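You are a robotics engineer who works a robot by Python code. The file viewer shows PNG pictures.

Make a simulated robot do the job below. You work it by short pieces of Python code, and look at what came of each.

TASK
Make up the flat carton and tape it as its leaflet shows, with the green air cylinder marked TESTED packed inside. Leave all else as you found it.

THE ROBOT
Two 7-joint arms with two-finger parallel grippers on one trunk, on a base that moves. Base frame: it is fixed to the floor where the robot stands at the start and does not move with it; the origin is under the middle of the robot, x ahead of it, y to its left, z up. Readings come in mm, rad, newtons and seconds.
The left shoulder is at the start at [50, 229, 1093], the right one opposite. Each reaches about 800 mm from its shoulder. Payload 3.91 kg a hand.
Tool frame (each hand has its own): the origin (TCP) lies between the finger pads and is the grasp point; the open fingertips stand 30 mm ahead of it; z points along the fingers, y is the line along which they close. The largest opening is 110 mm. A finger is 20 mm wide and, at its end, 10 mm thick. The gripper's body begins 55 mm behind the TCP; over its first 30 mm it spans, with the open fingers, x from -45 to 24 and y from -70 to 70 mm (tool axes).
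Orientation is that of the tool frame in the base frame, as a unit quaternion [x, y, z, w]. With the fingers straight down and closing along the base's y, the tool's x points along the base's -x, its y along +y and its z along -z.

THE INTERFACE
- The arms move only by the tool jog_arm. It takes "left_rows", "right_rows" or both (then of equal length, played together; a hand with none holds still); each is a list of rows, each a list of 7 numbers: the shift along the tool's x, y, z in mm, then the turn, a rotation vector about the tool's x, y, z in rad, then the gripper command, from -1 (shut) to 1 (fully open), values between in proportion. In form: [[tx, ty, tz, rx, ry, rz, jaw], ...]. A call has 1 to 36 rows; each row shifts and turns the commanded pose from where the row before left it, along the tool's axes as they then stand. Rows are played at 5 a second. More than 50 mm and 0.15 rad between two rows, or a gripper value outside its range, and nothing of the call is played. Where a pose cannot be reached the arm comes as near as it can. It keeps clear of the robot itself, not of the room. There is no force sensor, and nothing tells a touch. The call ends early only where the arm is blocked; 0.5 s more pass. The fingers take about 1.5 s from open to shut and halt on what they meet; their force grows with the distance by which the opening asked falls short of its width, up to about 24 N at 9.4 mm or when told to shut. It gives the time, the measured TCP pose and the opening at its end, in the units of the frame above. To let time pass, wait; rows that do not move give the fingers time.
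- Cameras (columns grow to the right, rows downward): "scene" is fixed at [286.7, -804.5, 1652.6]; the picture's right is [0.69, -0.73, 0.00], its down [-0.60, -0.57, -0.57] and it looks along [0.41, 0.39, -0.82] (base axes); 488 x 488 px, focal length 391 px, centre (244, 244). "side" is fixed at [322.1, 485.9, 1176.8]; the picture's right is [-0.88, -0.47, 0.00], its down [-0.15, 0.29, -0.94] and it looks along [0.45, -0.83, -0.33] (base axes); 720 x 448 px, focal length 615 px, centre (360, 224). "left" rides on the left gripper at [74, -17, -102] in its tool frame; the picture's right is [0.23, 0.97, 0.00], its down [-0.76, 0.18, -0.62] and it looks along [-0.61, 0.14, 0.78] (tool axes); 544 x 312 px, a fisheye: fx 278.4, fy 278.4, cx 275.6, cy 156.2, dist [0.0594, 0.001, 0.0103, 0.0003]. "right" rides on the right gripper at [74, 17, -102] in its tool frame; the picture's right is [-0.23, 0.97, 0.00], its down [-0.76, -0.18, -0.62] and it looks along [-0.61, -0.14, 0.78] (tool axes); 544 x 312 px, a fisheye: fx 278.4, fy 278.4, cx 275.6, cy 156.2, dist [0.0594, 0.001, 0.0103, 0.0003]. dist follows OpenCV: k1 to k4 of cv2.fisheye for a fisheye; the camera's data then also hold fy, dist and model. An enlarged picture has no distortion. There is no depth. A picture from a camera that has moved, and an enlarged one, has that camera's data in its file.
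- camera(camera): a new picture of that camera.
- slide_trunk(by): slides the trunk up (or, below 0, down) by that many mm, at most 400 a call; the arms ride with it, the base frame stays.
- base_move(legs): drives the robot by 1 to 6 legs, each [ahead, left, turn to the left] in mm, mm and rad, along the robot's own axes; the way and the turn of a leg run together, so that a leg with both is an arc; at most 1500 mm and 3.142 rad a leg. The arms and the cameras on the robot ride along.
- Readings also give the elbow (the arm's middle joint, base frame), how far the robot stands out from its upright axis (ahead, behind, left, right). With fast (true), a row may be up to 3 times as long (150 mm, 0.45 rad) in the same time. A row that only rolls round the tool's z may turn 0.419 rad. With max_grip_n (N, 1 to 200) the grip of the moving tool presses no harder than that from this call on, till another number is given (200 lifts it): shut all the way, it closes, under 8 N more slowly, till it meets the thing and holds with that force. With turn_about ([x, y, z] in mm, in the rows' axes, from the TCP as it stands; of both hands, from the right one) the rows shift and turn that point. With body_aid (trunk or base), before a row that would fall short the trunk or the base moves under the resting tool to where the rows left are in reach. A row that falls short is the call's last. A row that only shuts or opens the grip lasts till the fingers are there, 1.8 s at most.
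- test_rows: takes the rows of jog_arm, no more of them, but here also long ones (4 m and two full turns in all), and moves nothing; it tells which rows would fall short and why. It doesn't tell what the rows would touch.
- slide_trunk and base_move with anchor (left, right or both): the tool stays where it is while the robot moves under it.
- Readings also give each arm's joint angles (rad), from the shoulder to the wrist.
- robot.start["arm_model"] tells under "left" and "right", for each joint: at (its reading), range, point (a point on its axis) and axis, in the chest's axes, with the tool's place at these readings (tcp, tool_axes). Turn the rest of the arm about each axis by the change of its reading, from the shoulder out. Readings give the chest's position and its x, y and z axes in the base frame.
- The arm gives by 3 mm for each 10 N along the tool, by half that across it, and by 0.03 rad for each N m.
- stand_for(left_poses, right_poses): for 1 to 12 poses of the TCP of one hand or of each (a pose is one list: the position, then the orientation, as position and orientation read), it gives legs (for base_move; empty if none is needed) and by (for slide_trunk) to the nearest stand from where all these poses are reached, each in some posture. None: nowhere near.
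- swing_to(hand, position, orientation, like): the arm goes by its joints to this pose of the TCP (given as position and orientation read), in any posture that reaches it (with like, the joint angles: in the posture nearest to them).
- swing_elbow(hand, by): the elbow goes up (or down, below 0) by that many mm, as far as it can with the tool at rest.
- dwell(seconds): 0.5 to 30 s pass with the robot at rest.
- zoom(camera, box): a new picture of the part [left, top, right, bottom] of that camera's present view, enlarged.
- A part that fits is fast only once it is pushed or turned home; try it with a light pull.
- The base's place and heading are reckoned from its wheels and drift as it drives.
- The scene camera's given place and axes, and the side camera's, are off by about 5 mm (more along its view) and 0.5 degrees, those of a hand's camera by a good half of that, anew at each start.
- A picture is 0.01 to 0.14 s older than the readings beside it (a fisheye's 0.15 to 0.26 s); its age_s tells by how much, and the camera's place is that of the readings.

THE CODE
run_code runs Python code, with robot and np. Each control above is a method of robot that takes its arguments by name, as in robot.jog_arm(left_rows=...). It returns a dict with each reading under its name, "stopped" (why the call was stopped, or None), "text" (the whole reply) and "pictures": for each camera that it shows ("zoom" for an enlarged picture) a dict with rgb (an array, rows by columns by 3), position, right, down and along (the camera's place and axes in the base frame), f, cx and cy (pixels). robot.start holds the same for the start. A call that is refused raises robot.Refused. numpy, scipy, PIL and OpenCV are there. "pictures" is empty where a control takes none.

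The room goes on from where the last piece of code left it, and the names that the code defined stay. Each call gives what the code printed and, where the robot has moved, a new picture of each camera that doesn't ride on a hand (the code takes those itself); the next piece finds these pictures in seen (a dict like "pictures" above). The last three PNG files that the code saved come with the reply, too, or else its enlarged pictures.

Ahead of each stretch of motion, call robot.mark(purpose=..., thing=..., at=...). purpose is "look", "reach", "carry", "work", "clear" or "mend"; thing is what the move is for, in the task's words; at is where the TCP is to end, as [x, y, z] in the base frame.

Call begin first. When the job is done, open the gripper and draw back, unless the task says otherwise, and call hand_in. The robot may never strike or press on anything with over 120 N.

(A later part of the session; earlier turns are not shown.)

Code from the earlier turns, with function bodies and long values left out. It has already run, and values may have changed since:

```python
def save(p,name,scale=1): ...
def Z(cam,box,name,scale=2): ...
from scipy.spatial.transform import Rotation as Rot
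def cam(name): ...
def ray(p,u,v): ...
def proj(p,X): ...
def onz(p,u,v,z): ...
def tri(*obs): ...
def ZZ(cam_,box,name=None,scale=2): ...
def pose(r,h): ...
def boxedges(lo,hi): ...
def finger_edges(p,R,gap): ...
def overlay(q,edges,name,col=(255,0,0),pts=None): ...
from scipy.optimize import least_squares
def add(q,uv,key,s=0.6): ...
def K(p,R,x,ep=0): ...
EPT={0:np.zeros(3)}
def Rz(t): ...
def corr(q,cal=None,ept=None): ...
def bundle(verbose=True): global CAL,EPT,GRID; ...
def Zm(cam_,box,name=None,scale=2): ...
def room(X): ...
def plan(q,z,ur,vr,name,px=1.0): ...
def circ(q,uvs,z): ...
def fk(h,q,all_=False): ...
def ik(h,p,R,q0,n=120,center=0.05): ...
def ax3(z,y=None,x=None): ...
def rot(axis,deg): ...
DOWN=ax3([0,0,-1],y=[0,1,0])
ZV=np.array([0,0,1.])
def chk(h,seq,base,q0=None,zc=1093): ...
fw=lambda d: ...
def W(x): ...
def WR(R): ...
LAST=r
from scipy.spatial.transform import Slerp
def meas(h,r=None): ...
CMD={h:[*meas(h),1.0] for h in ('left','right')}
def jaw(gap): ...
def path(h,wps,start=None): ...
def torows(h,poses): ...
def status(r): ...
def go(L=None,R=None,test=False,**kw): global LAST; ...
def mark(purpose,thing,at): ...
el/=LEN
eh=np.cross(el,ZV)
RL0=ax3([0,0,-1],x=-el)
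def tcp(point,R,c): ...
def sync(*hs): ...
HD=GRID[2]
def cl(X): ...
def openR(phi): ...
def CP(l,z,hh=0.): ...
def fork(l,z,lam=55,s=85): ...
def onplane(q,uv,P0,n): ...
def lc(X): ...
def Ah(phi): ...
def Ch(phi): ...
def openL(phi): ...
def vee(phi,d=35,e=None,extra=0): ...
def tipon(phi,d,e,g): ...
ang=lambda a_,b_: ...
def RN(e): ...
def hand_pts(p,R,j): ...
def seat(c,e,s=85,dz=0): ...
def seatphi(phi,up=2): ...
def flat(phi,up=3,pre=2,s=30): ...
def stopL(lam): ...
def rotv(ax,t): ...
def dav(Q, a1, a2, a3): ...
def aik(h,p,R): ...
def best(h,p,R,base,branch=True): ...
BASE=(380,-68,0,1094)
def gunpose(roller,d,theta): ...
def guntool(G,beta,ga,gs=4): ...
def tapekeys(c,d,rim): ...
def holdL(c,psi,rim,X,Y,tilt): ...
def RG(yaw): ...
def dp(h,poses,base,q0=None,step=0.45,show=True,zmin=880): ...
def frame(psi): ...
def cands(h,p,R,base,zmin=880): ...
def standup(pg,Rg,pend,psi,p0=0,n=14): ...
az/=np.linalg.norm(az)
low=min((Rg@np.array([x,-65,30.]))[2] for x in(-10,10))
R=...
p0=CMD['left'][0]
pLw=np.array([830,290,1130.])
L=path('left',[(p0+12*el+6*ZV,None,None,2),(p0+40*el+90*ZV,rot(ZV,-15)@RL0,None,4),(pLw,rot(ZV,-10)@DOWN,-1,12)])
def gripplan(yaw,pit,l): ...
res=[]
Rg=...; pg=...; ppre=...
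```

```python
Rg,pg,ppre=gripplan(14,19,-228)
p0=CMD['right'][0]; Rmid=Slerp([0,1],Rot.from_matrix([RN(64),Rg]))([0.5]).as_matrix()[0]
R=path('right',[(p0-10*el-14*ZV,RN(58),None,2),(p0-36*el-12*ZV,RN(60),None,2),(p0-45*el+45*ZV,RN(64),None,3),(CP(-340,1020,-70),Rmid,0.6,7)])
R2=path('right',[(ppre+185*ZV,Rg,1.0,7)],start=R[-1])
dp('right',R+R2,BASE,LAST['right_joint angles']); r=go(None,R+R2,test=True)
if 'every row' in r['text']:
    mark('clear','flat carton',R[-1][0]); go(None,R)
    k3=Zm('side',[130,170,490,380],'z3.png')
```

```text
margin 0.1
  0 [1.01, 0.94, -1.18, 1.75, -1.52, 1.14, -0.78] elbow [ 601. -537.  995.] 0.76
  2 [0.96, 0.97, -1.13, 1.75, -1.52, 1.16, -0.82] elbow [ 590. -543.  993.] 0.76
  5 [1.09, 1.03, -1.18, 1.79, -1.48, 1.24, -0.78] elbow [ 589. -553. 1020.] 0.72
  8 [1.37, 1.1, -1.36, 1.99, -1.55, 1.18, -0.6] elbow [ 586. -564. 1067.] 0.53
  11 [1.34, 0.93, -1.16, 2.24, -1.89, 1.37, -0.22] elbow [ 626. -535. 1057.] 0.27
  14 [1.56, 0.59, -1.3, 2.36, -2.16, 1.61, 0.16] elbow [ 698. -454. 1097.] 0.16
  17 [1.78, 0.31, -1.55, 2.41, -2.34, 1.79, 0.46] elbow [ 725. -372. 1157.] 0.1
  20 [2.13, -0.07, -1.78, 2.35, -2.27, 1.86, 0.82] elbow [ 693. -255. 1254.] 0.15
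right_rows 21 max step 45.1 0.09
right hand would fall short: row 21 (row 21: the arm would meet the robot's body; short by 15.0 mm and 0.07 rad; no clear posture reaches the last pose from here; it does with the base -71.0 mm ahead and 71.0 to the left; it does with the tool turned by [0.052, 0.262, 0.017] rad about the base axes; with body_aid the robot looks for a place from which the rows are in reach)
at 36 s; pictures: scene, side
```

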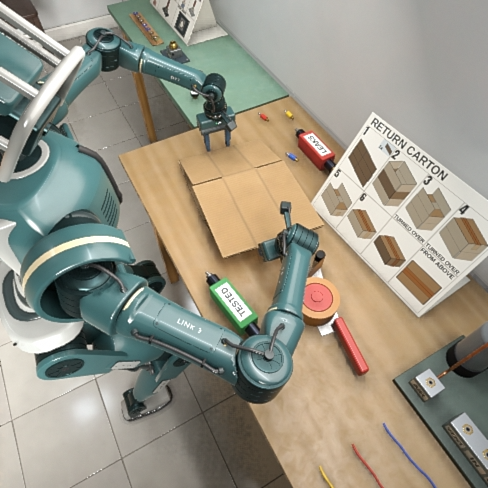

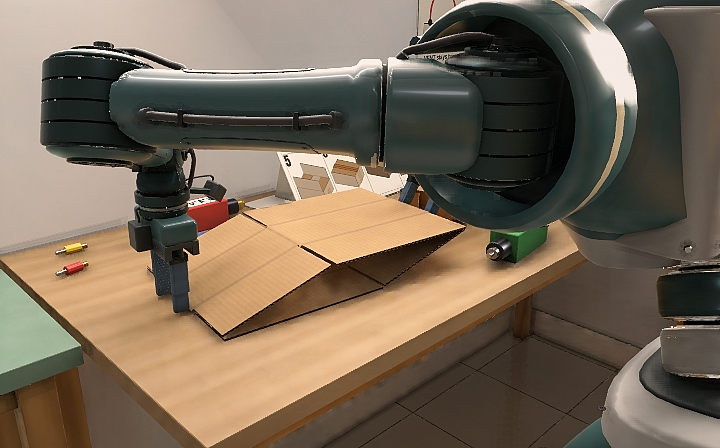

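```python
def testas(h,poses,B,pre=[]):
    Rb=Rz(np.radians(BASE[2]-B[2])); o=np.array([B[0],B[1],B[3]]); o0=np.array([BASE[0],BASE[1],BASE[3]])
    PP=list(pre)+[(Rb@(p-o)+o0,Rb@R,j) for p,R,j in poses]
    print(robot.test_rows(**{h+'_rows':torows(h,PP)})['text'])
for yaw,pit,l,B in ((20,15,-245,(290,-110,0,950)),(20,17,-240,(290,-68,0,950)),(15,17,-240,(270,-110,0,950))):
    Rg,pg,ppre=gripplan(yaw,pit,l)
    su=[(ppre,Rg,1),((ppre+pg)/2,Rg,1)]+standup(pg,RG(yaw),np.array([B[0]+450,-100,1044.]),-30,pit,8)
    print(yaw,pit,B,round(dp('right',su,B,show=False,step=0.7),2)); testas('right',su,B,R[2::3]+[R[-1]])
```

```text
20 15 (290, -110, 0, 950) 0.27
every row is in reach
20 17 (290, -68, 0, 950) 0.24
every row is in reach
15 17 (270, -110, 0, 950) 0.31
every row is in reach
at 36 s; pictures: scene, side
```

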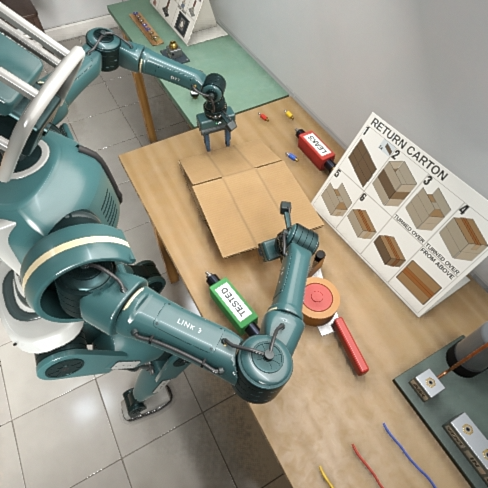

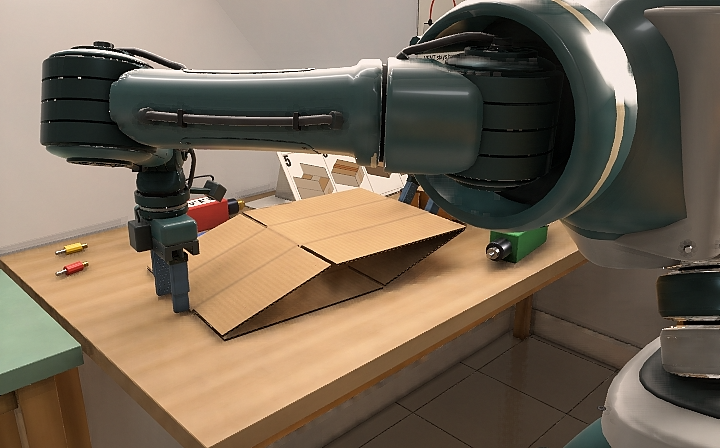

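```python
Rg,pg,ppre=gripplan(20,15,-245)
p0=CMD['right'][0]; Rmid=Slerp([0,1],Rot.from_matrix([RN(64),Rg]))([0.55]).as_matrix()[0]
R=path('right',[(p0-10*el-14*ZV,RN(58),None,2),(p0-36*el-12*ZV,RN(60),None,2),(p0-45*el+45*ZV,RN(64),None,3),(CP(-280,1060,-55),Rmid,1.0,9)])
p0=CMD['left'][0]
L=path('left',[(p0+12*el+6*ZV,None,None,2),(p0+40*el+90*ZV,rot(ZV,-15)@RL0,None,4),(np.array([850,300,1150.]),rot(ZV,-10)@DOWN,-1,10)])
r=go(L,R,test=True)
if 'every row' in r['text']:
    mark('clear','flat carton',R[-1][0]); go(L,R)
    mark('reach','flat carton',pg)
    r=robot.base_move(legs=[[-90,-32,0]]); r=robot.slide_trunk(by=-144); LAST=r; print(r['text'])
    EPT[2]=np.zeros(3); CUR=2
    k3=Zm('side',[130,170,490,380],'z3.png'); k2=Zm('right',[130,0,420,230],'z2.png'); k1=Zm('left',[130,0,420,230],'z1.png')
```

```text
left_rows 16 max step 29.5 0.135
right_rows 16 max step 47.3 0.08
every row is in reach
left at [ 851.9  303.2 1148.1] off [ 1.9  3.2 -1.9] rot [-0.7  0.3 -0.2] gap 0.0 q [2.185, 0.922, -1.716, 1.307, -1.278, 1.998, -2.896]
right at [ 816.   -74.4 1062.3] off [ 1.9 -0.1  2.3] rot [-0.2  0.  -0.1] gap 110.1 q [1.843, 0.515, -1.477, 2.157, -2.019, 1.374, 0.152]
t 39.9 chest [ 381.5  -68.3 1092.7]
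clock: 43.6
left_position: [807.3, 34.1, 1003.9]
left_orientation: [0.234, 0.972, -0.006, -0.002]
left_finger_gap: 0.0
left_joint angles: [2.183, 0.92, -1.712, 1.309, -1.281, 1.998, -2.89]
left_elbow: [591.4, 197.9, 1067.2]
right_position: [661.9, -316.2, 918.4]
right_orientation: [0.739, 0.547, 0.344, 0.19]
right_finger_gap: 110.1
right_joint angles: [1.84, 0.518, -1.475, 2.159, -2.019, 1.37, 0.148]
right_elbow: [445.1, -623.4, 1023.6]
trunk travel left (down, up): [-169.0, 334.0]
robot x, y, heading: [245.2, -178.9, -0.301]
stands out: [520.0, 295.0, 526.0, 423.0]
chest position: [247.4, -181.5, 950.2]
chest axes: [[0.9564, -0.2921, -0.0001], [0.2921, 0.9564, 0.0], [0.0001, 0.0, 1.0]]
at 44 s; pictures: scene, side, z3.png, z2.png, z1.png
```

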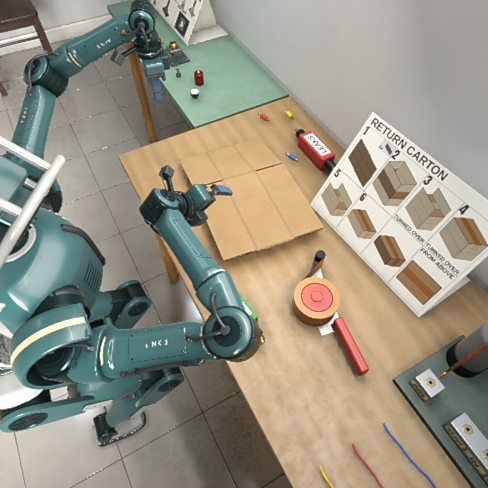

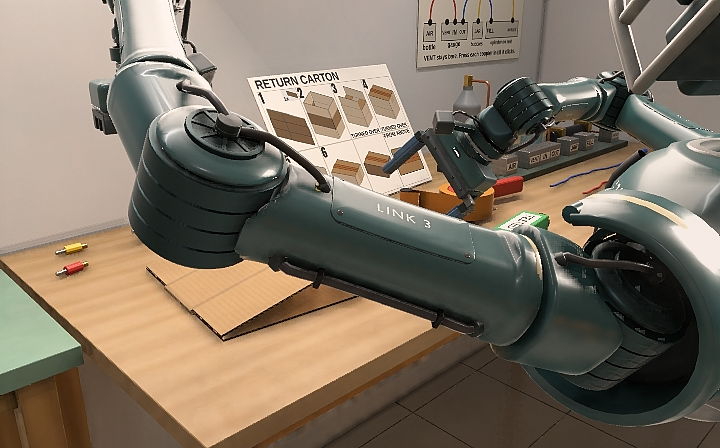

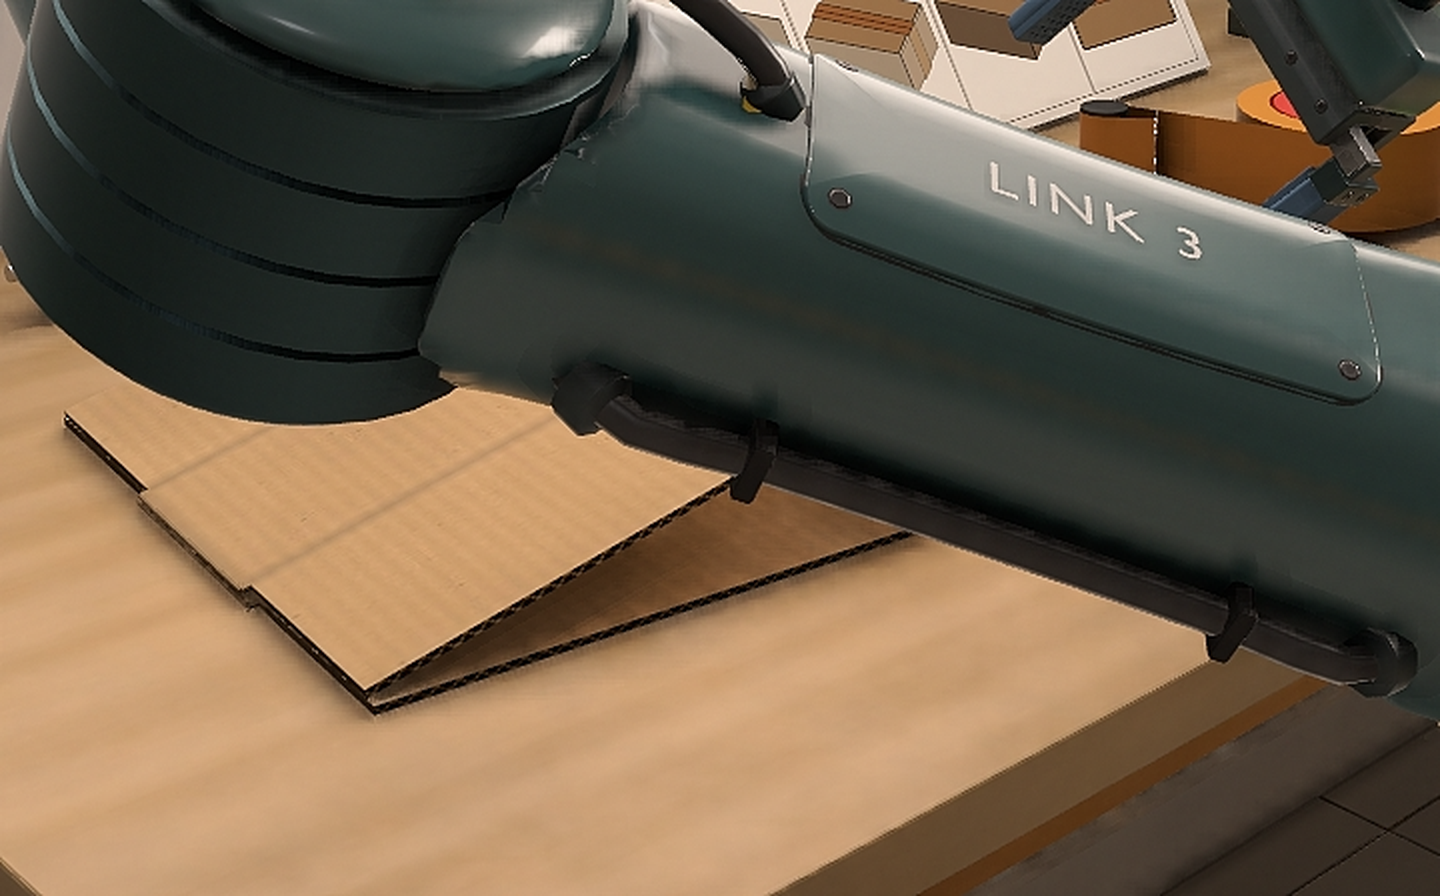

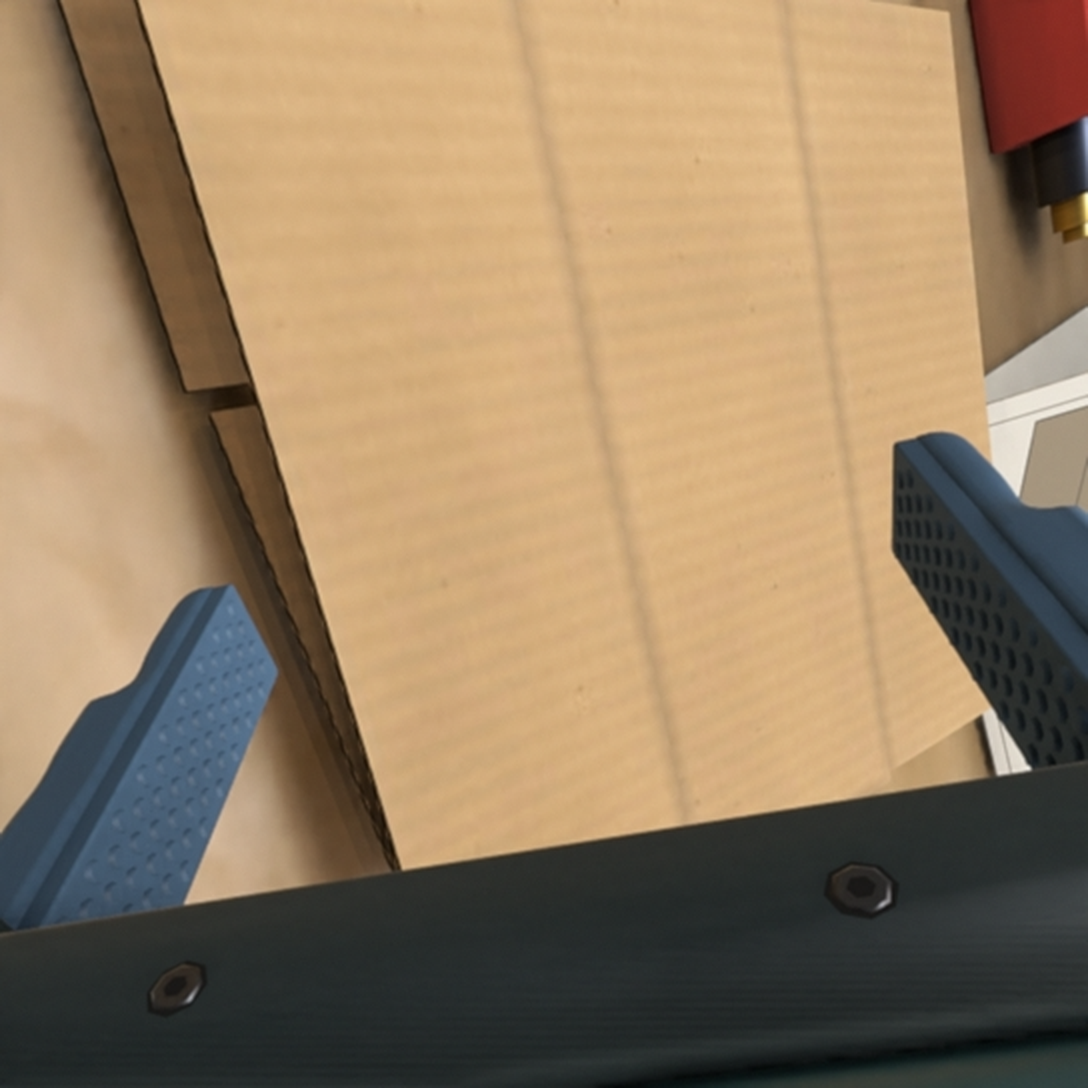

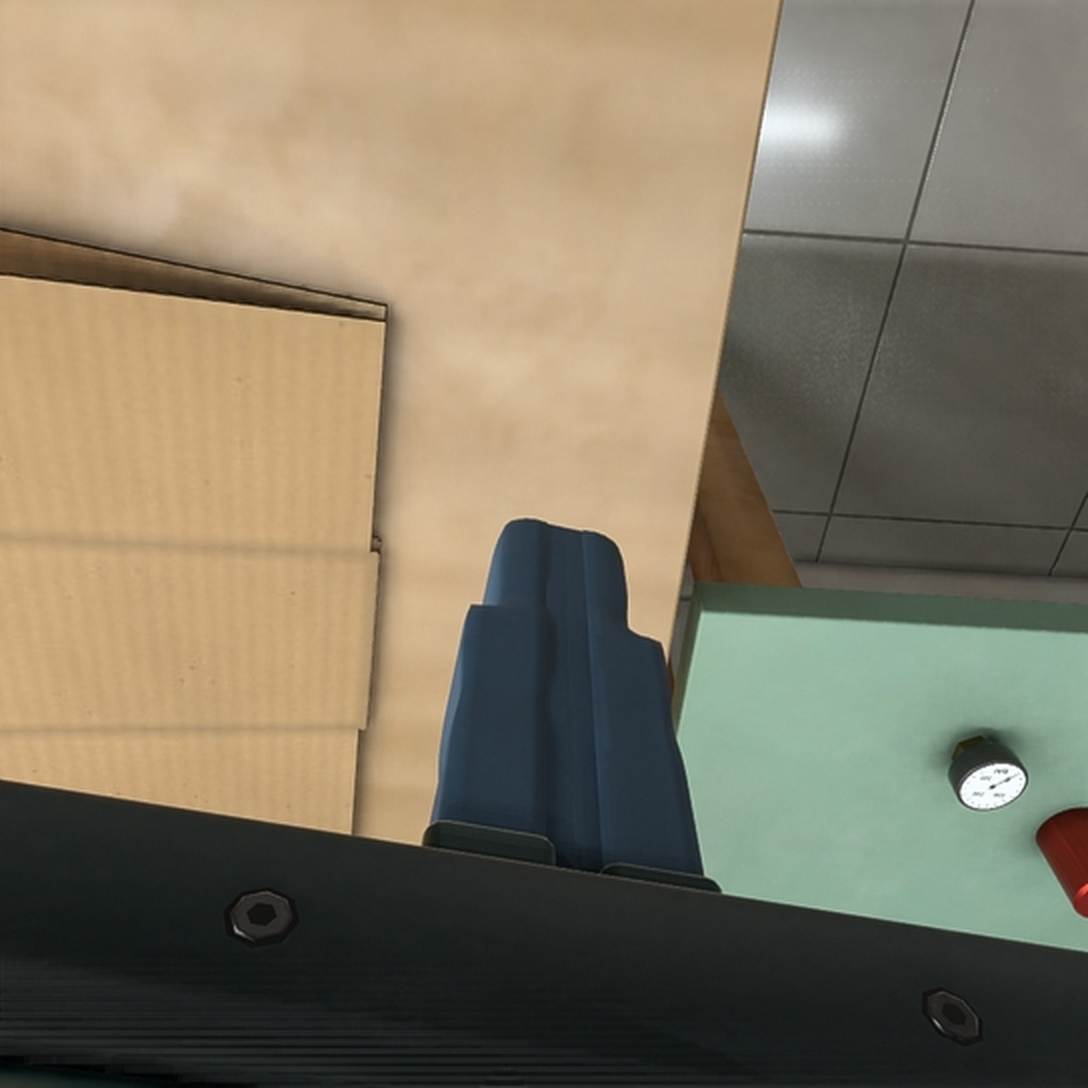

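```python
CUR=1; EP=2
def Zm(cam_,box,name=None,scale=2):
    q=ZZ(cam_,box,name,scale); q['cam']=cam_; q['ep']=EP; return q
def meas(h,r=None):
    p,R=pose(r or LAST,h); e=EPT[EP]; Re=Rz(e[2]); return Rz(-HD)@(Re@p+[e[0],e[1],0]),Rz(-HD)@Re@R
def basenow():
    e=EPT[EP]; x,y,t=LAST['robot x, y, heading']; c=room(Rz(e[2])@np.array(LAST['chest position'])+[e[0],e[1],0]); ca=LAST['chest axes'][0]
    return (c[0],c[1],np.degrees(np.arctan2(ca[1],ca[0])+e[2]-HD),c[2])
def unroom(X): return Rz(HD)@np.array(X,float)
def fitep(groups,known=[],fingers=[]):
    """groups: lists of (pic,uv) of one point; known: (pic,uv,room xyz); fingers: (fixed pic,uv,hand,tool xyz)"""
    def res(x):
        EPT[EP]=x; r=[]
        for g in groups:
            X,_=tri(*[(corr(q),*uv) for q,uv in g])
            for q,uv in g: qq=corr(q); r+=list((proj(qq,X)[0]-uv)*np.linalg.norm(X-qq['position'])/qq['f'])
        for q,uv,X in known: qq=corr(q); X=unroom(X); r+=list((proj(qq,X)[0]-uv)*np.linalg.norm(X-qq['position'])/qq['f'])
        for q,uv,h,c in fingers: p,R=meas(h); qq=corr(q); X=unroom(p+R@np.array(c,float)); r+=list((proj(qq,X)[0]-uv)*np.linalg.norm(X-qq['position'])/qq['f'])
        return np.r_[r,(x-x0)/[10,10,.01]]
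    x0=EPT[EP].copy(); s=least_squares(res,x0,x_scale=[1,1,.001]); EPT[EP]=s.x; print('epoch',s.x[:2],round(s.x[2],4),'res',s.fun[:-3])
def T3(*g): X,e=tri(*[(corr(q),*uv) for q,uv in g]); return room(X)
k4=Zm('scene',[170,125,330,285],'z1.png')
```

```text
at 44 s; pictures: z1.png
```

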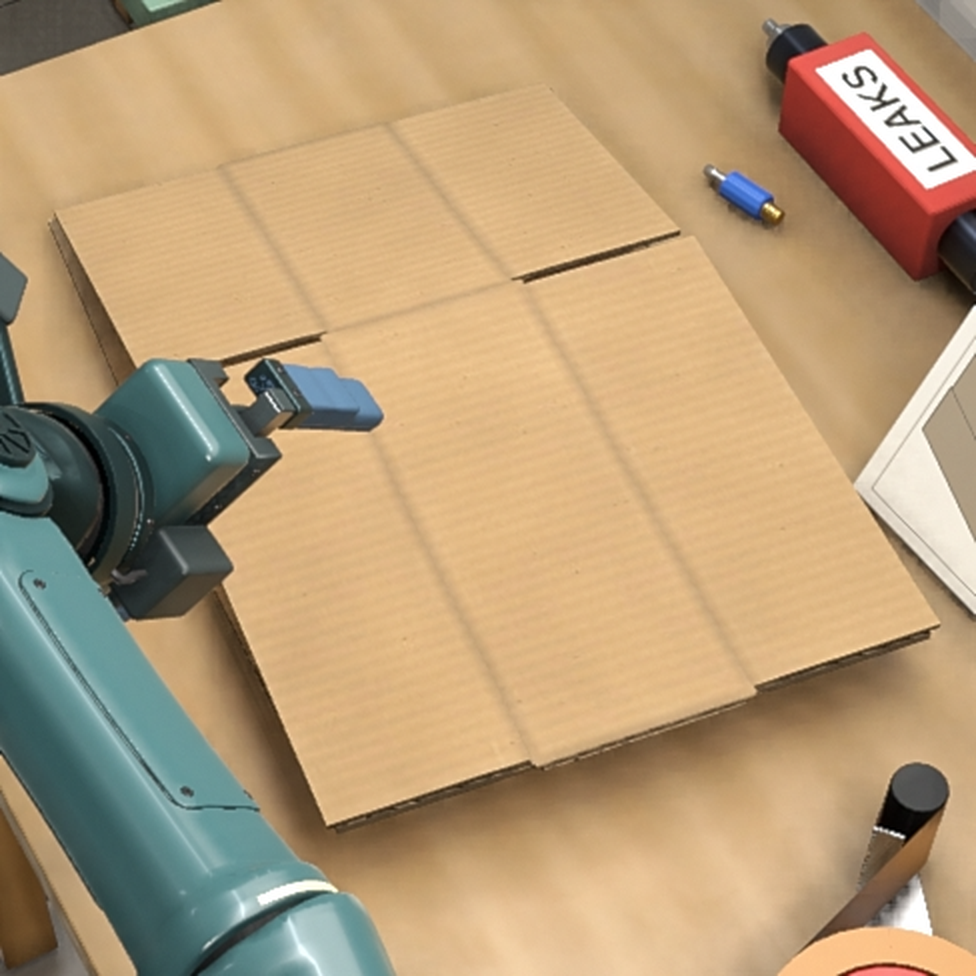

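```python
fitep([[(k4,(56,213)),(k3,(366,690)),(k1,(385,321))],[(k4,(694,236)),(k2,(948,13))],[(k3,(250,587)),(k1,(371,553))]])
print(lc(T3((k4,(694,236)),(k2,(948,13)))),lc(T3((k4,(56,213)),(k3,(366,690)),(k1,(385,321)))))
zt_=T3((k4,(694,236)),(k2,(948,13)))[2]
for uv in ((327,823),(940,625)): print(lc(onplane(k4,uv,[0,0,zt_],ZV)))
for uv in ((146,0),(400,868)): print(lc(onplane(k2,uv,[0,0,zt_],ZV)))
print(lc(onplane(k2,(186,390),[0,0,781],ZV)))
sync(); BASE=basenow(); print(BASE,lc(CMD['right'][0]))
Rg,pg,ppre=gripplan(20,15,-245); pg=pg+3*ZV; ppre=ppre+3*ZV
R=path('right',[(ppre+45*ZV-8*eh,Rg,1,6),(ppre,Rg,1,3)])
for x in R:
    H=np.array([lc(y) for y in hand_pts(*x)]); i=H[:8,2].argmin(); print(lc(x[0]),'low tip',H[i].round(),'body low',H[8:][H[8:,2].argmin()])
go(None,R+path('right',[(pg,Rg,1,4)],start=R[-1]),test=True);
```

```text
epoch [-1.4 -6.7] 0.0073 res [ 0.  -0.5  0.2  0.5 -0.1  0.  -0.   0.4  0.3 -0.5 -0.4  0.1 -0.3 -0.2]
[-175.6  144.4  828.8] [  -3.7 -135.2  786.6]
[-429.6 -136.7  828.8]
[-429.7  145.6  828.8]
[-196.4 -136.4  828.8]
[-380.1 -136.1  828.8]
[-258.  -137.3  781. ]
(np.float64(291.30422004027116), np.float64(-105.15614453980784), np.float64(0.5938501332554791), np.float64(950.2)) [-325.2 -136.7  918.4]
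[-309.3 -146.9  918. ] low tip [-306. -168.  849.] body low [-351.8 -220.1  901. ]
[-295.  -155.3  916.7] low tip [-292. -170.  846.] body low [-337.2 -226.7  892.9]
[-283.  -161.8  914.7] low tip [-281. -169.  843.] body low [-324.8 -230.8  884.2]
[-273.7 -166.5  912. ] low tip [-272. -167.  840.] body low [-315.3 -232.5  875.1]
[-267.7 -169.4  908.5] low tip [-266. -163.  837.] body low [-309.2 -231.6  865.6]
[-265.6 -170.3  904.5] low tip [-265. -157.  834.] body low [-306.9 -228.3  855.8]
[-265.5 -169.3  895.1] low tip [-265. -156.  824.] body low [-306.8 -227.4  846.5]
[-265.4 -166.6  878.7] low tip [-265. -153.  808.] body low [-306.8 -224.7  830.1]
[-265.6 -162.3  859.5] low tip [-265. -149.  788.] body low [-306.9 -220.3  810.8]
right_rows 13 max step 19.7 0.099
every row is in reach
at 44 s; pictures: scene, side
```

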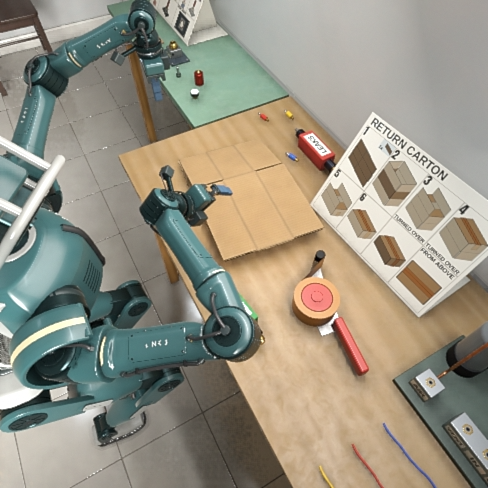

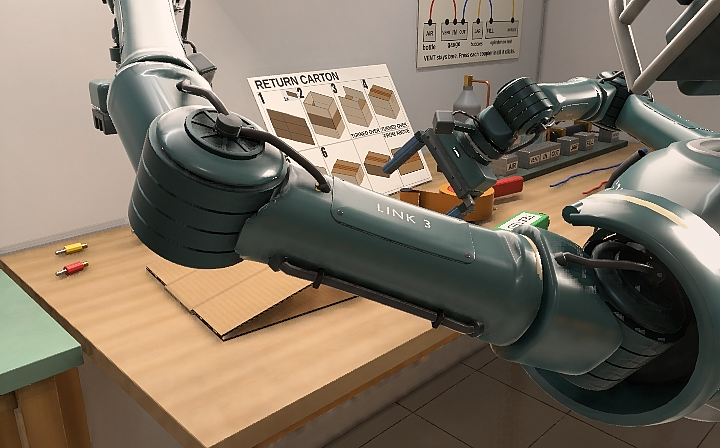

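```python
Rg,pg,ppre=gripplan(20,15,-238); az=Rg[:,2]*[1,1,0]; az/=np.linalg.norm(az); pg=pg+3.5*ZV+12.5*az; ppre=ppre+4*ZV+2*az
R=path('right',[(ppre+45*ZV-8*eh,Rg,1,6),(ppre,Rg,1,3),(pg,Rg,1,4)])
mark('reach','flat carton',pg); go(None,R)
k2=Zm('right',[130,0,420,290],'z2.png',1)
```

```text
left at [ 760.   269.5 1003.4] off [ 0.   0.  -0.5] rot [0. 0. 0.] gap 0.0 q [2.183, 0.92, -1.714, 1.307, -1.281, 1.998, -2.89]
right at [779.8 -23.3 859.5] off [ 0.3 -0.4 -0.5] rot [ 0.2  0.1 -0.1] gap 110.1 q [1.969, 0.026, -2.053, 1.958, -2.704, 1.421, 0.641]
t 46.5 chest [290.7 -99.7 949.3]
at 47 s; pictures: scene, side, z2.png
```

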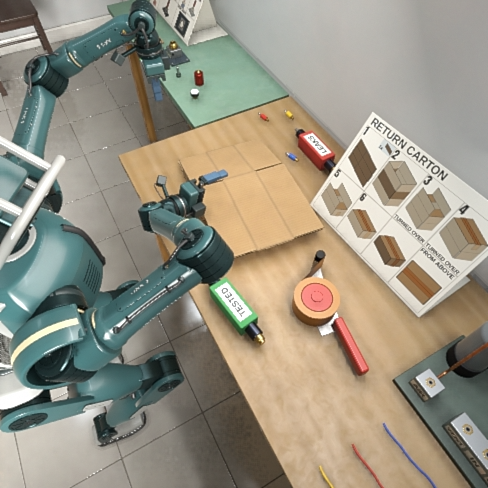

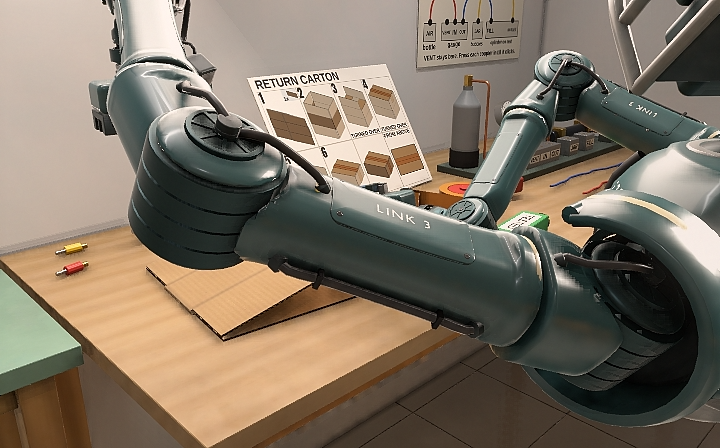

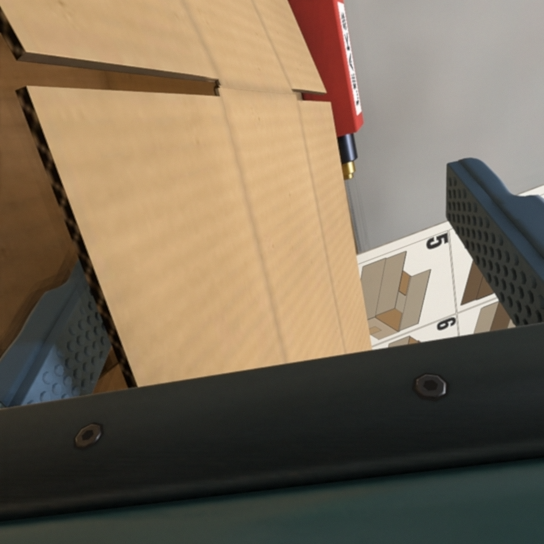

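```python
mark('reach','flat carton',pg)
go(None,[(CMD['right'][0],CMD['right'][1],-1.0)])
k2=Zm('right',[130,0,420,290],'z2.png',1); k3=Zm('side',[130,170,490,380],'z3.png'); k4=Zm('scene',[150,105,330,285],'z1.png')
```

```text
left at [ 760.   269.5 1003.4] off [ 0.   0.  -0.5] rot [0. 0. 0.] gap 0.0 q [2.183, 0.92, -1.712, 1.307, -1.281, 1.998, -2.89]
right at [779.5 -23.1 859.2] off [ 0.  -0.2 -0.8] rot [-0.1 -0.7 -0.2] gap 3.0 q [1.969, 0.019, -2.058, 1.958, -2.712, 1.431, 0.641]
t 48.3 chest [290.6 -99.6 949.3]
at 48 s; pictures: scene, side, z2.png, z3.png, z1.png
```

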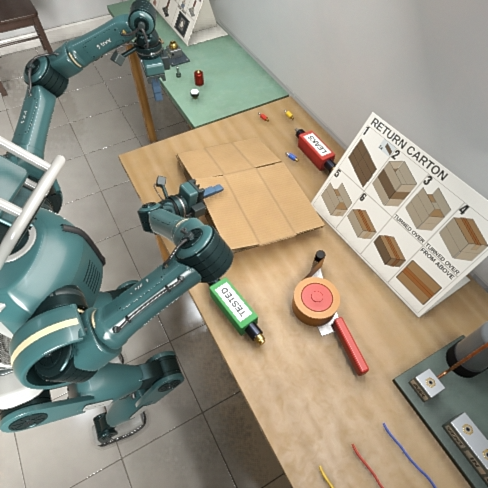

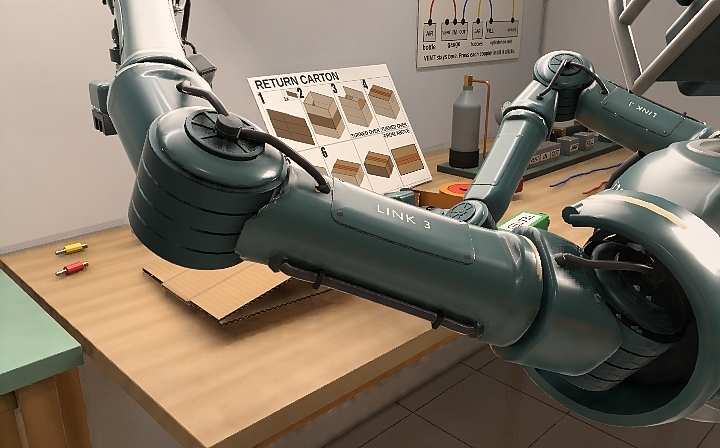

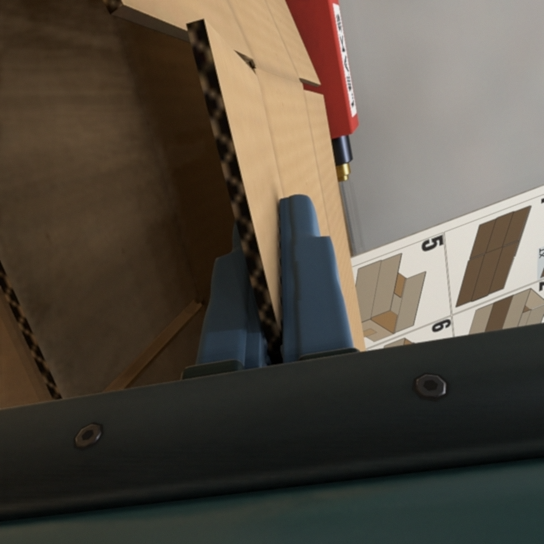

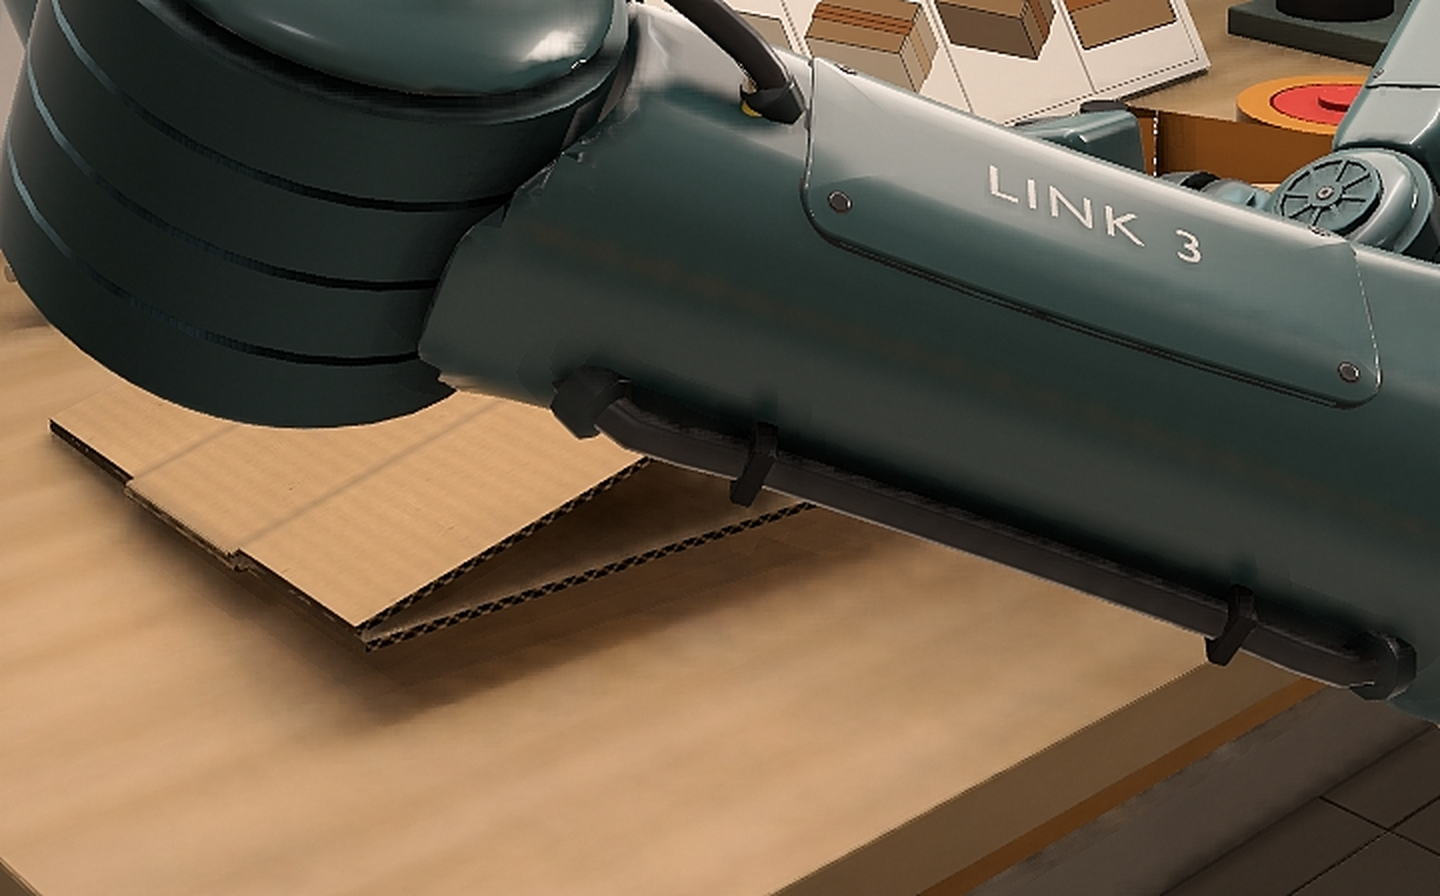

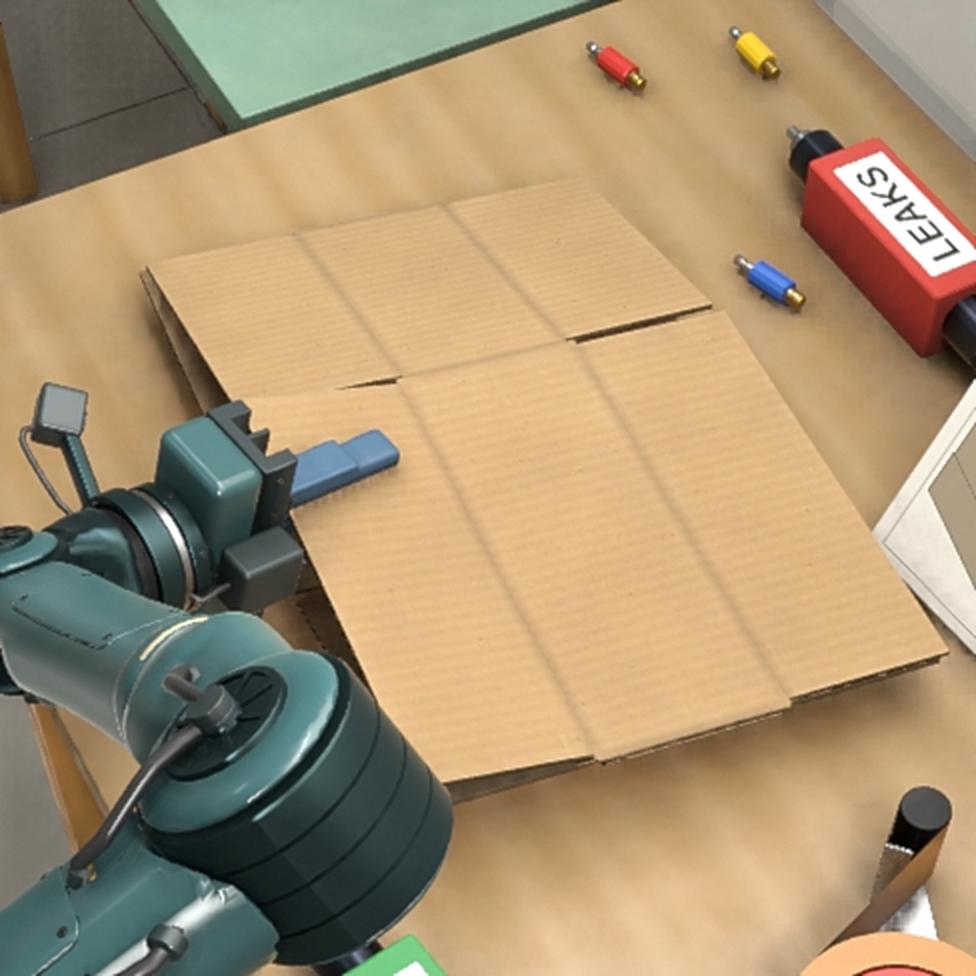

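```python
p,R_=meas('right')
Xc=T3((k2,(204,19)),(k4,(238,398))); print('flap corner',lc(Xc),R_.T@(Xc-p))
Xs=T3((k2,(254,66)),(k4,(399,378))); print('slot root',lc(Xs),R_.T@(Xs-p))
Xe=onplane(k4,(445,783),p+1.5*R_[:,1],R_[:,1]); Xr=onplane(k4,(593,756),p+1.5*R_[:,1],R_[:,1]); print('right root',lc(Xr),R_.T@(Xr-p),'edge pt',R_.T@(Xe-p))
Xc2=onplane(k4,(238,398),p+1.5*R_[:,1],R_[:,1]);Xs2=onplane(k4,(399,378),p+1.5*R_[:,1],R_[:,1]); print(R_.T@(Xc2-p),R_.T@(Xs2-p))
for uv in ((724,312),(948,653)): print(lc(onplane(k4,uv,[0,0,828],ZV)))
tX=R_.T@(Xs2-Xr); tX[1]=0; print(np.linalg.norm(tX),np.degrees(np.arctan2(tX[2],tX[0])))
```

```text
flap corner [-176.9 -131.7  869.5] [ 66.    1.1 -15.7]
slot root [-170.2  -43.6  845.7] [41.5 -0.2 72.4]
right root [-429.2  -40.6  846.4] [-203.2    1.5  -12.8] edge pt [-178.7    1.5  -84.2]
[ 66.6   1.5 -15.6] [40.6  1.5 71.1]
[-169.9  146.3  828. ]
[-423.9  151.   828. ]
257.8262617167267 18.97948676917479
at 48 s; pictures: none, as the robot has not moved
```

```python
sync('right')
aa=np.radians(19); MT=np.stack([[np.cos(aa),0,np.sin(aa)],[0,1,0],[-np.sin(aa),0,np.cos(aa)]],1)
def Rup(psi): Xh,Yh=frame(psi); return np.stack([Xh,Yh,-ZV],1)@MT.T
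PSI=-30.; Xh,Yh=frame(PSI); CEN=np.array([810,-90,0.]); pfin=CEN+90.5*Yh+67.4*Xh+1025*ZV; print(pfin)
p0,R0_,_=CMD['right']; dB=np.array([410,-30,0])-[BASE[0],BASE[1],0]
def zg(g,lift): return 779+245*np.sin(np.radians(g))+45*np.cos(np.radians(g))+lift
R=path('right',[(np.array([780,-23,zg(30,-8)]),rot(el,15)@R0_,-1,3),(np.array([785,-25,zg(50,8)]),rot(el,35)@R0_,-1,3),(np.array([792,-45,zg(72,50)]),rot(ZV,-4)@rot(el,57)@R0_,-1,4),(pfin-dB+72*ZV,Rup(PSI),-1,6)])
dp('right',R,BASE,LAST['right_joint angles'])
def cartonpts(p,R):
    Xc,Yc,Dc=(R@MT).T; o=p-67.4*Xc
    return np.array([o+x*Xc+y*Yc+245*Dc for x,y in((-130,0),(130,0),(301,-45),(42,-45))])
for x in R[::2]+[R[-1]]: print(x[0].round(),cartonpts(x[0],x[1]).round().tolist())
go(None,R,test=True);
```

```text
[ 922.1  -76.9 1025. ]
margin 0.37
  0 [2.19, -0.02, -2.11, 1.96, -2.49, 1.25, 0.73] elbow [ 602. -307. 1121.] 0.37
  2 [2.16, 0.13, -1.88, 1.9, -2.23, 1.2, 0.42] elbow [ 605. -351. 1117.] 0.53
  4 [2.15, 0.18, -1.69, 1.72, -1.87, 1.21, 0.1] elbow [ 604. -368. 1116.] 0.59
  6 [2.14, 0.17, -1.56, 1.5, -1.59, 1.32, -0.12] elbow [ 603. -363. 1118.] 0.57
  8 [2.23, 0.13, -1.58, 1.25, -1.29, 1.4, -0.27] elbow [ 589. -351. 1140.] 0.53
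  10 [2.29, 0.11, -1.68, 1.09, -1.06, 1.46, -0.32] elbow [ 578. -344. 1154.] 0.51
  12 [2.38, 0.13, -1.86, 1.04, -0.84, 1.46, -0.33] elbow [ 561. -352. 1171.] 0.53
  15 [2.42, 0.23, -1.98, 1.01, -0.69, 1.56, -0.3] elbow [ 553. -384. 1174.] 0.45
[780. -23. 884.] [[986.0, -246.0, 802.0], [1017.0, 12.0, 803.0], [1022.0, 184.0, 762.0], [991.0, -73.0, 760.0]]
[780. -23. 932.] [[969.0, -244.0, 811.0], [1000.0, 15.0, 813.0], [998.0, 187.0, 775.0], [967.0, -70.0, 773.0]]
[783. -24. 981.] [[938.0, -240.0, 813.0], [970.0, 18.0, 816.0], [960.0, 192.0, 785.0], [929.0, -65.0, 782.0]]
[ 787.  -27. 1025.] [[899.0, -240.0, 822.0], [936.0, 18.0, 826.0], [923.0, 192.0, 803.0], [887.0, -64.0, 799.0]]
[ 790.  -38. 1065.] [[854.0, -247.0, 839.0], [901.0, 9.0, 843.0], [891.0, 185.0, 827.0], [845.0, -70.0, 823.0]]
[ 794.  -55. 1082.] [[809.0, -258.0, 842.0], [874.0, -6.0, 847.0], [875.0, 170.0, 838.0], [810.0, -80.0, 833.0]]
[ 798.  -85. 1091.] [[767.0, -279.0, 845.0], [858.0, -36.0, 851.0], [877.0, 140.0, 847.0], [786.0, -102.0, 842.0]]
[ 801. -127. 1096.] [[725.0, -307.0, 850.0], [843.0, -75.0, 852.0], [880.0, 97.0, 851.0], [763.0, -134.0, 849.0]]
[ 803. -152. 1097.] [[705.0, -323.0, 852.0], [835.0, -98.0, 852.0], [881.0, 73.0, 852.0], [752.0, -152.0, 852.0]]
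right_rows 16 max step 24.7 0.116
every row is in reach
at 48 s; pictures: scene, side
```

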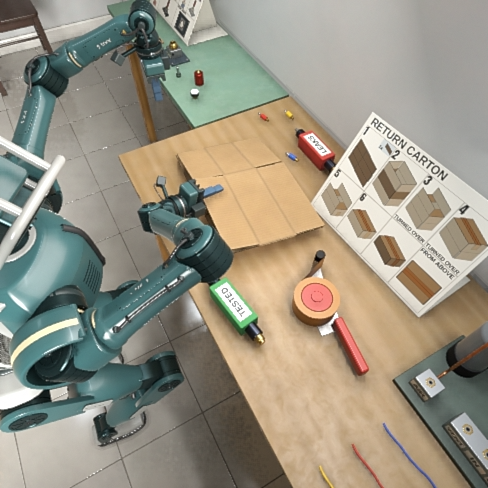

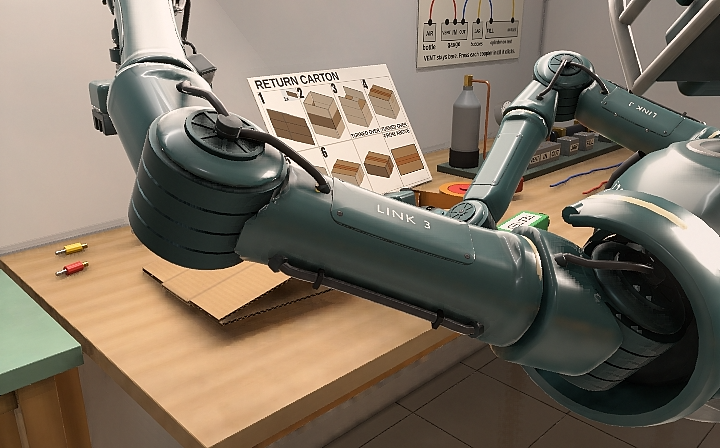

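```python
L=path('left',[(np.array([760,350,1000.]),rot(ZV,20)@DOWN,-1,5),(np.array([770,365,1000.]),rot(ZV,85)@DOWN,-1,9)])
r=go(L,R,test=True)
if 'every row' in r['text']:
    mark('carry','flat carton',R[-1][0]); go(L,R)
    k4=Zm('scene',[110,30,350,270],'z1.png'); k2=Zm('right',[60,0,480,312],'z2.png',1)
```

```text
left_rows 16 max step 21.5 0.126
right_rows 16 max step 24.7 0.116
every row is in reach
left at [ 771.3  365.1 1000. ] off [1.3 0.1 0. ] rot [-0.3  0.1  0.1] gap 0.0 q [2.302, 0.929, -1.998, 1.047, -1.29, 1.936, -1.59]
right at [ 805.5 -151.  1097.5] off [2.1 1.  0.5] rot [0.1 0.3 0.5] gap 3.0 q [2.157, 0.26, -1.452, 0.99, -1.134, 1.763, -0.155]
t 52.0 chest [289.6 -99.9 952.1]
at 52 s; pictures: scene, side, z1.png, z2.png
```

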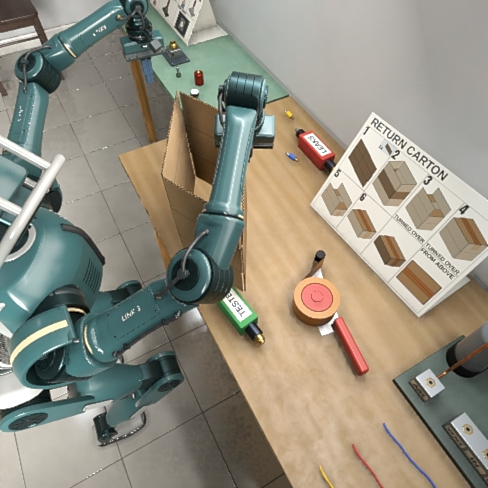

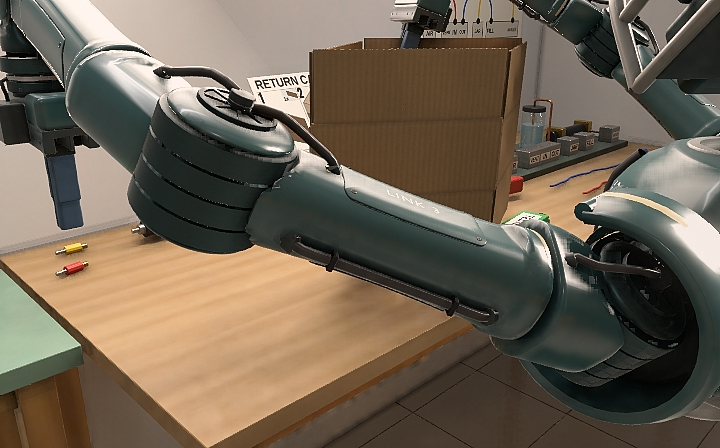

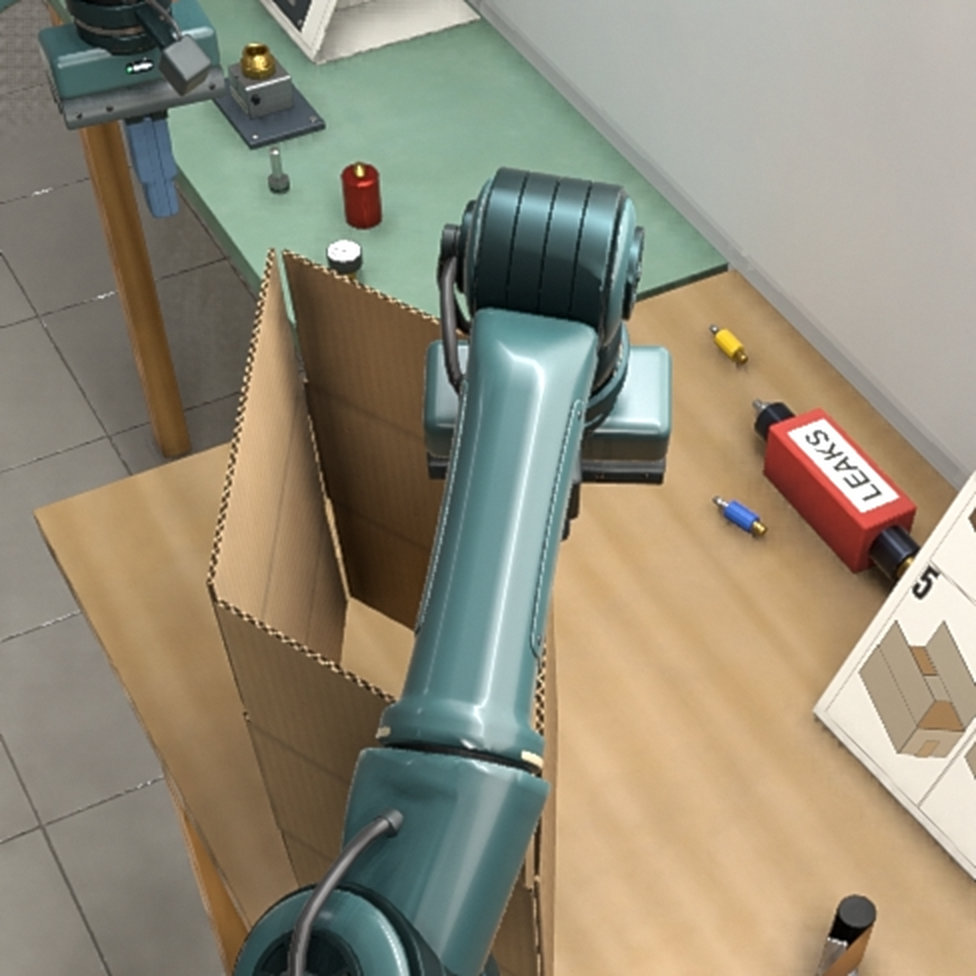

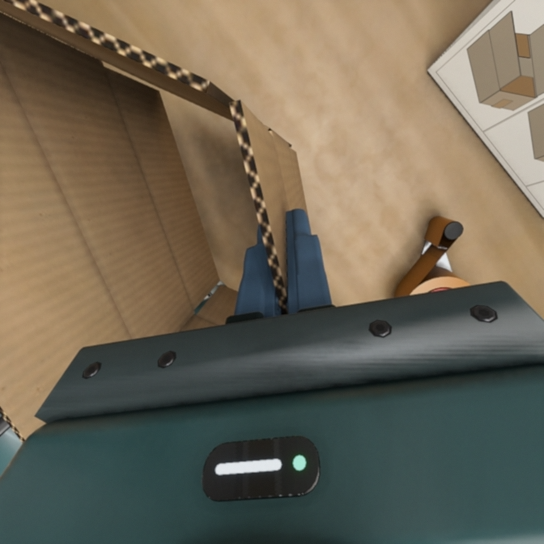

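```python
k3=Zm('side',[290,10,570,230],'z3.png')
b0=basenow(); d=Rz(-np.radians(b0[2]))[:2,:2]@(np.array([410,-30])-b0[:2]); print(d)
mark('carry','flat carton',pfin)
r=robot.slide_trunk(by=190,anchor='right'); print(r['stopped'])
r=robot.base_move(legs=[[float(d[0]),float(d[1]),0]]); LAST=r; print(r['text'])
EPT[3]=EPT[2].copy(); EP=3
k4=Zm('scene',[150,40,370,260],'z1.png'); k2=Zm('right',[60,0,480,312],'z2.png')
```

```text
[119.8  73.4]
None
clock: 57.2
left_position: [977.6, 158.6, 1192.2]
left_orientation: [-0.555, 0.832, -0.001, 0.0]
left_finger_gap: 0.0
left_joint angles: [2.309, 0.923, -1.998, 1.038, -1.29, 1.939, -1.593]
left_elbow: [711.6, 240.5, 1265.4]
right_position: [857.4, -344.0, 1096.1]
right_orientation: [0.92, 0.356, 0.152, -0.063]
right_finger_gap: 3.0
right_joint angles: [1.89, 0.475, -1.588, 1.504, -1.288, 1.388, 0.014]
right_elbow: [584.9, -575.3, 1226.2]
trunk travel left (down, up): [-358.0, 145.0]
robot x, y, heading: [379.9, -146.4, -0.29]
stands out: [571.0, 295.0, 532.0, 414.0]
chest position: [378.6, -145.2, 1137.2]
chest axes: [[0.9567, -0.2912, 0.0003], [0.2912, 0.9567, 0.0002], [-0.0003, -0.0001, 1.0]]
at 57 s; pictures: scene, side, z3.png, z1.png, z2.png
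```

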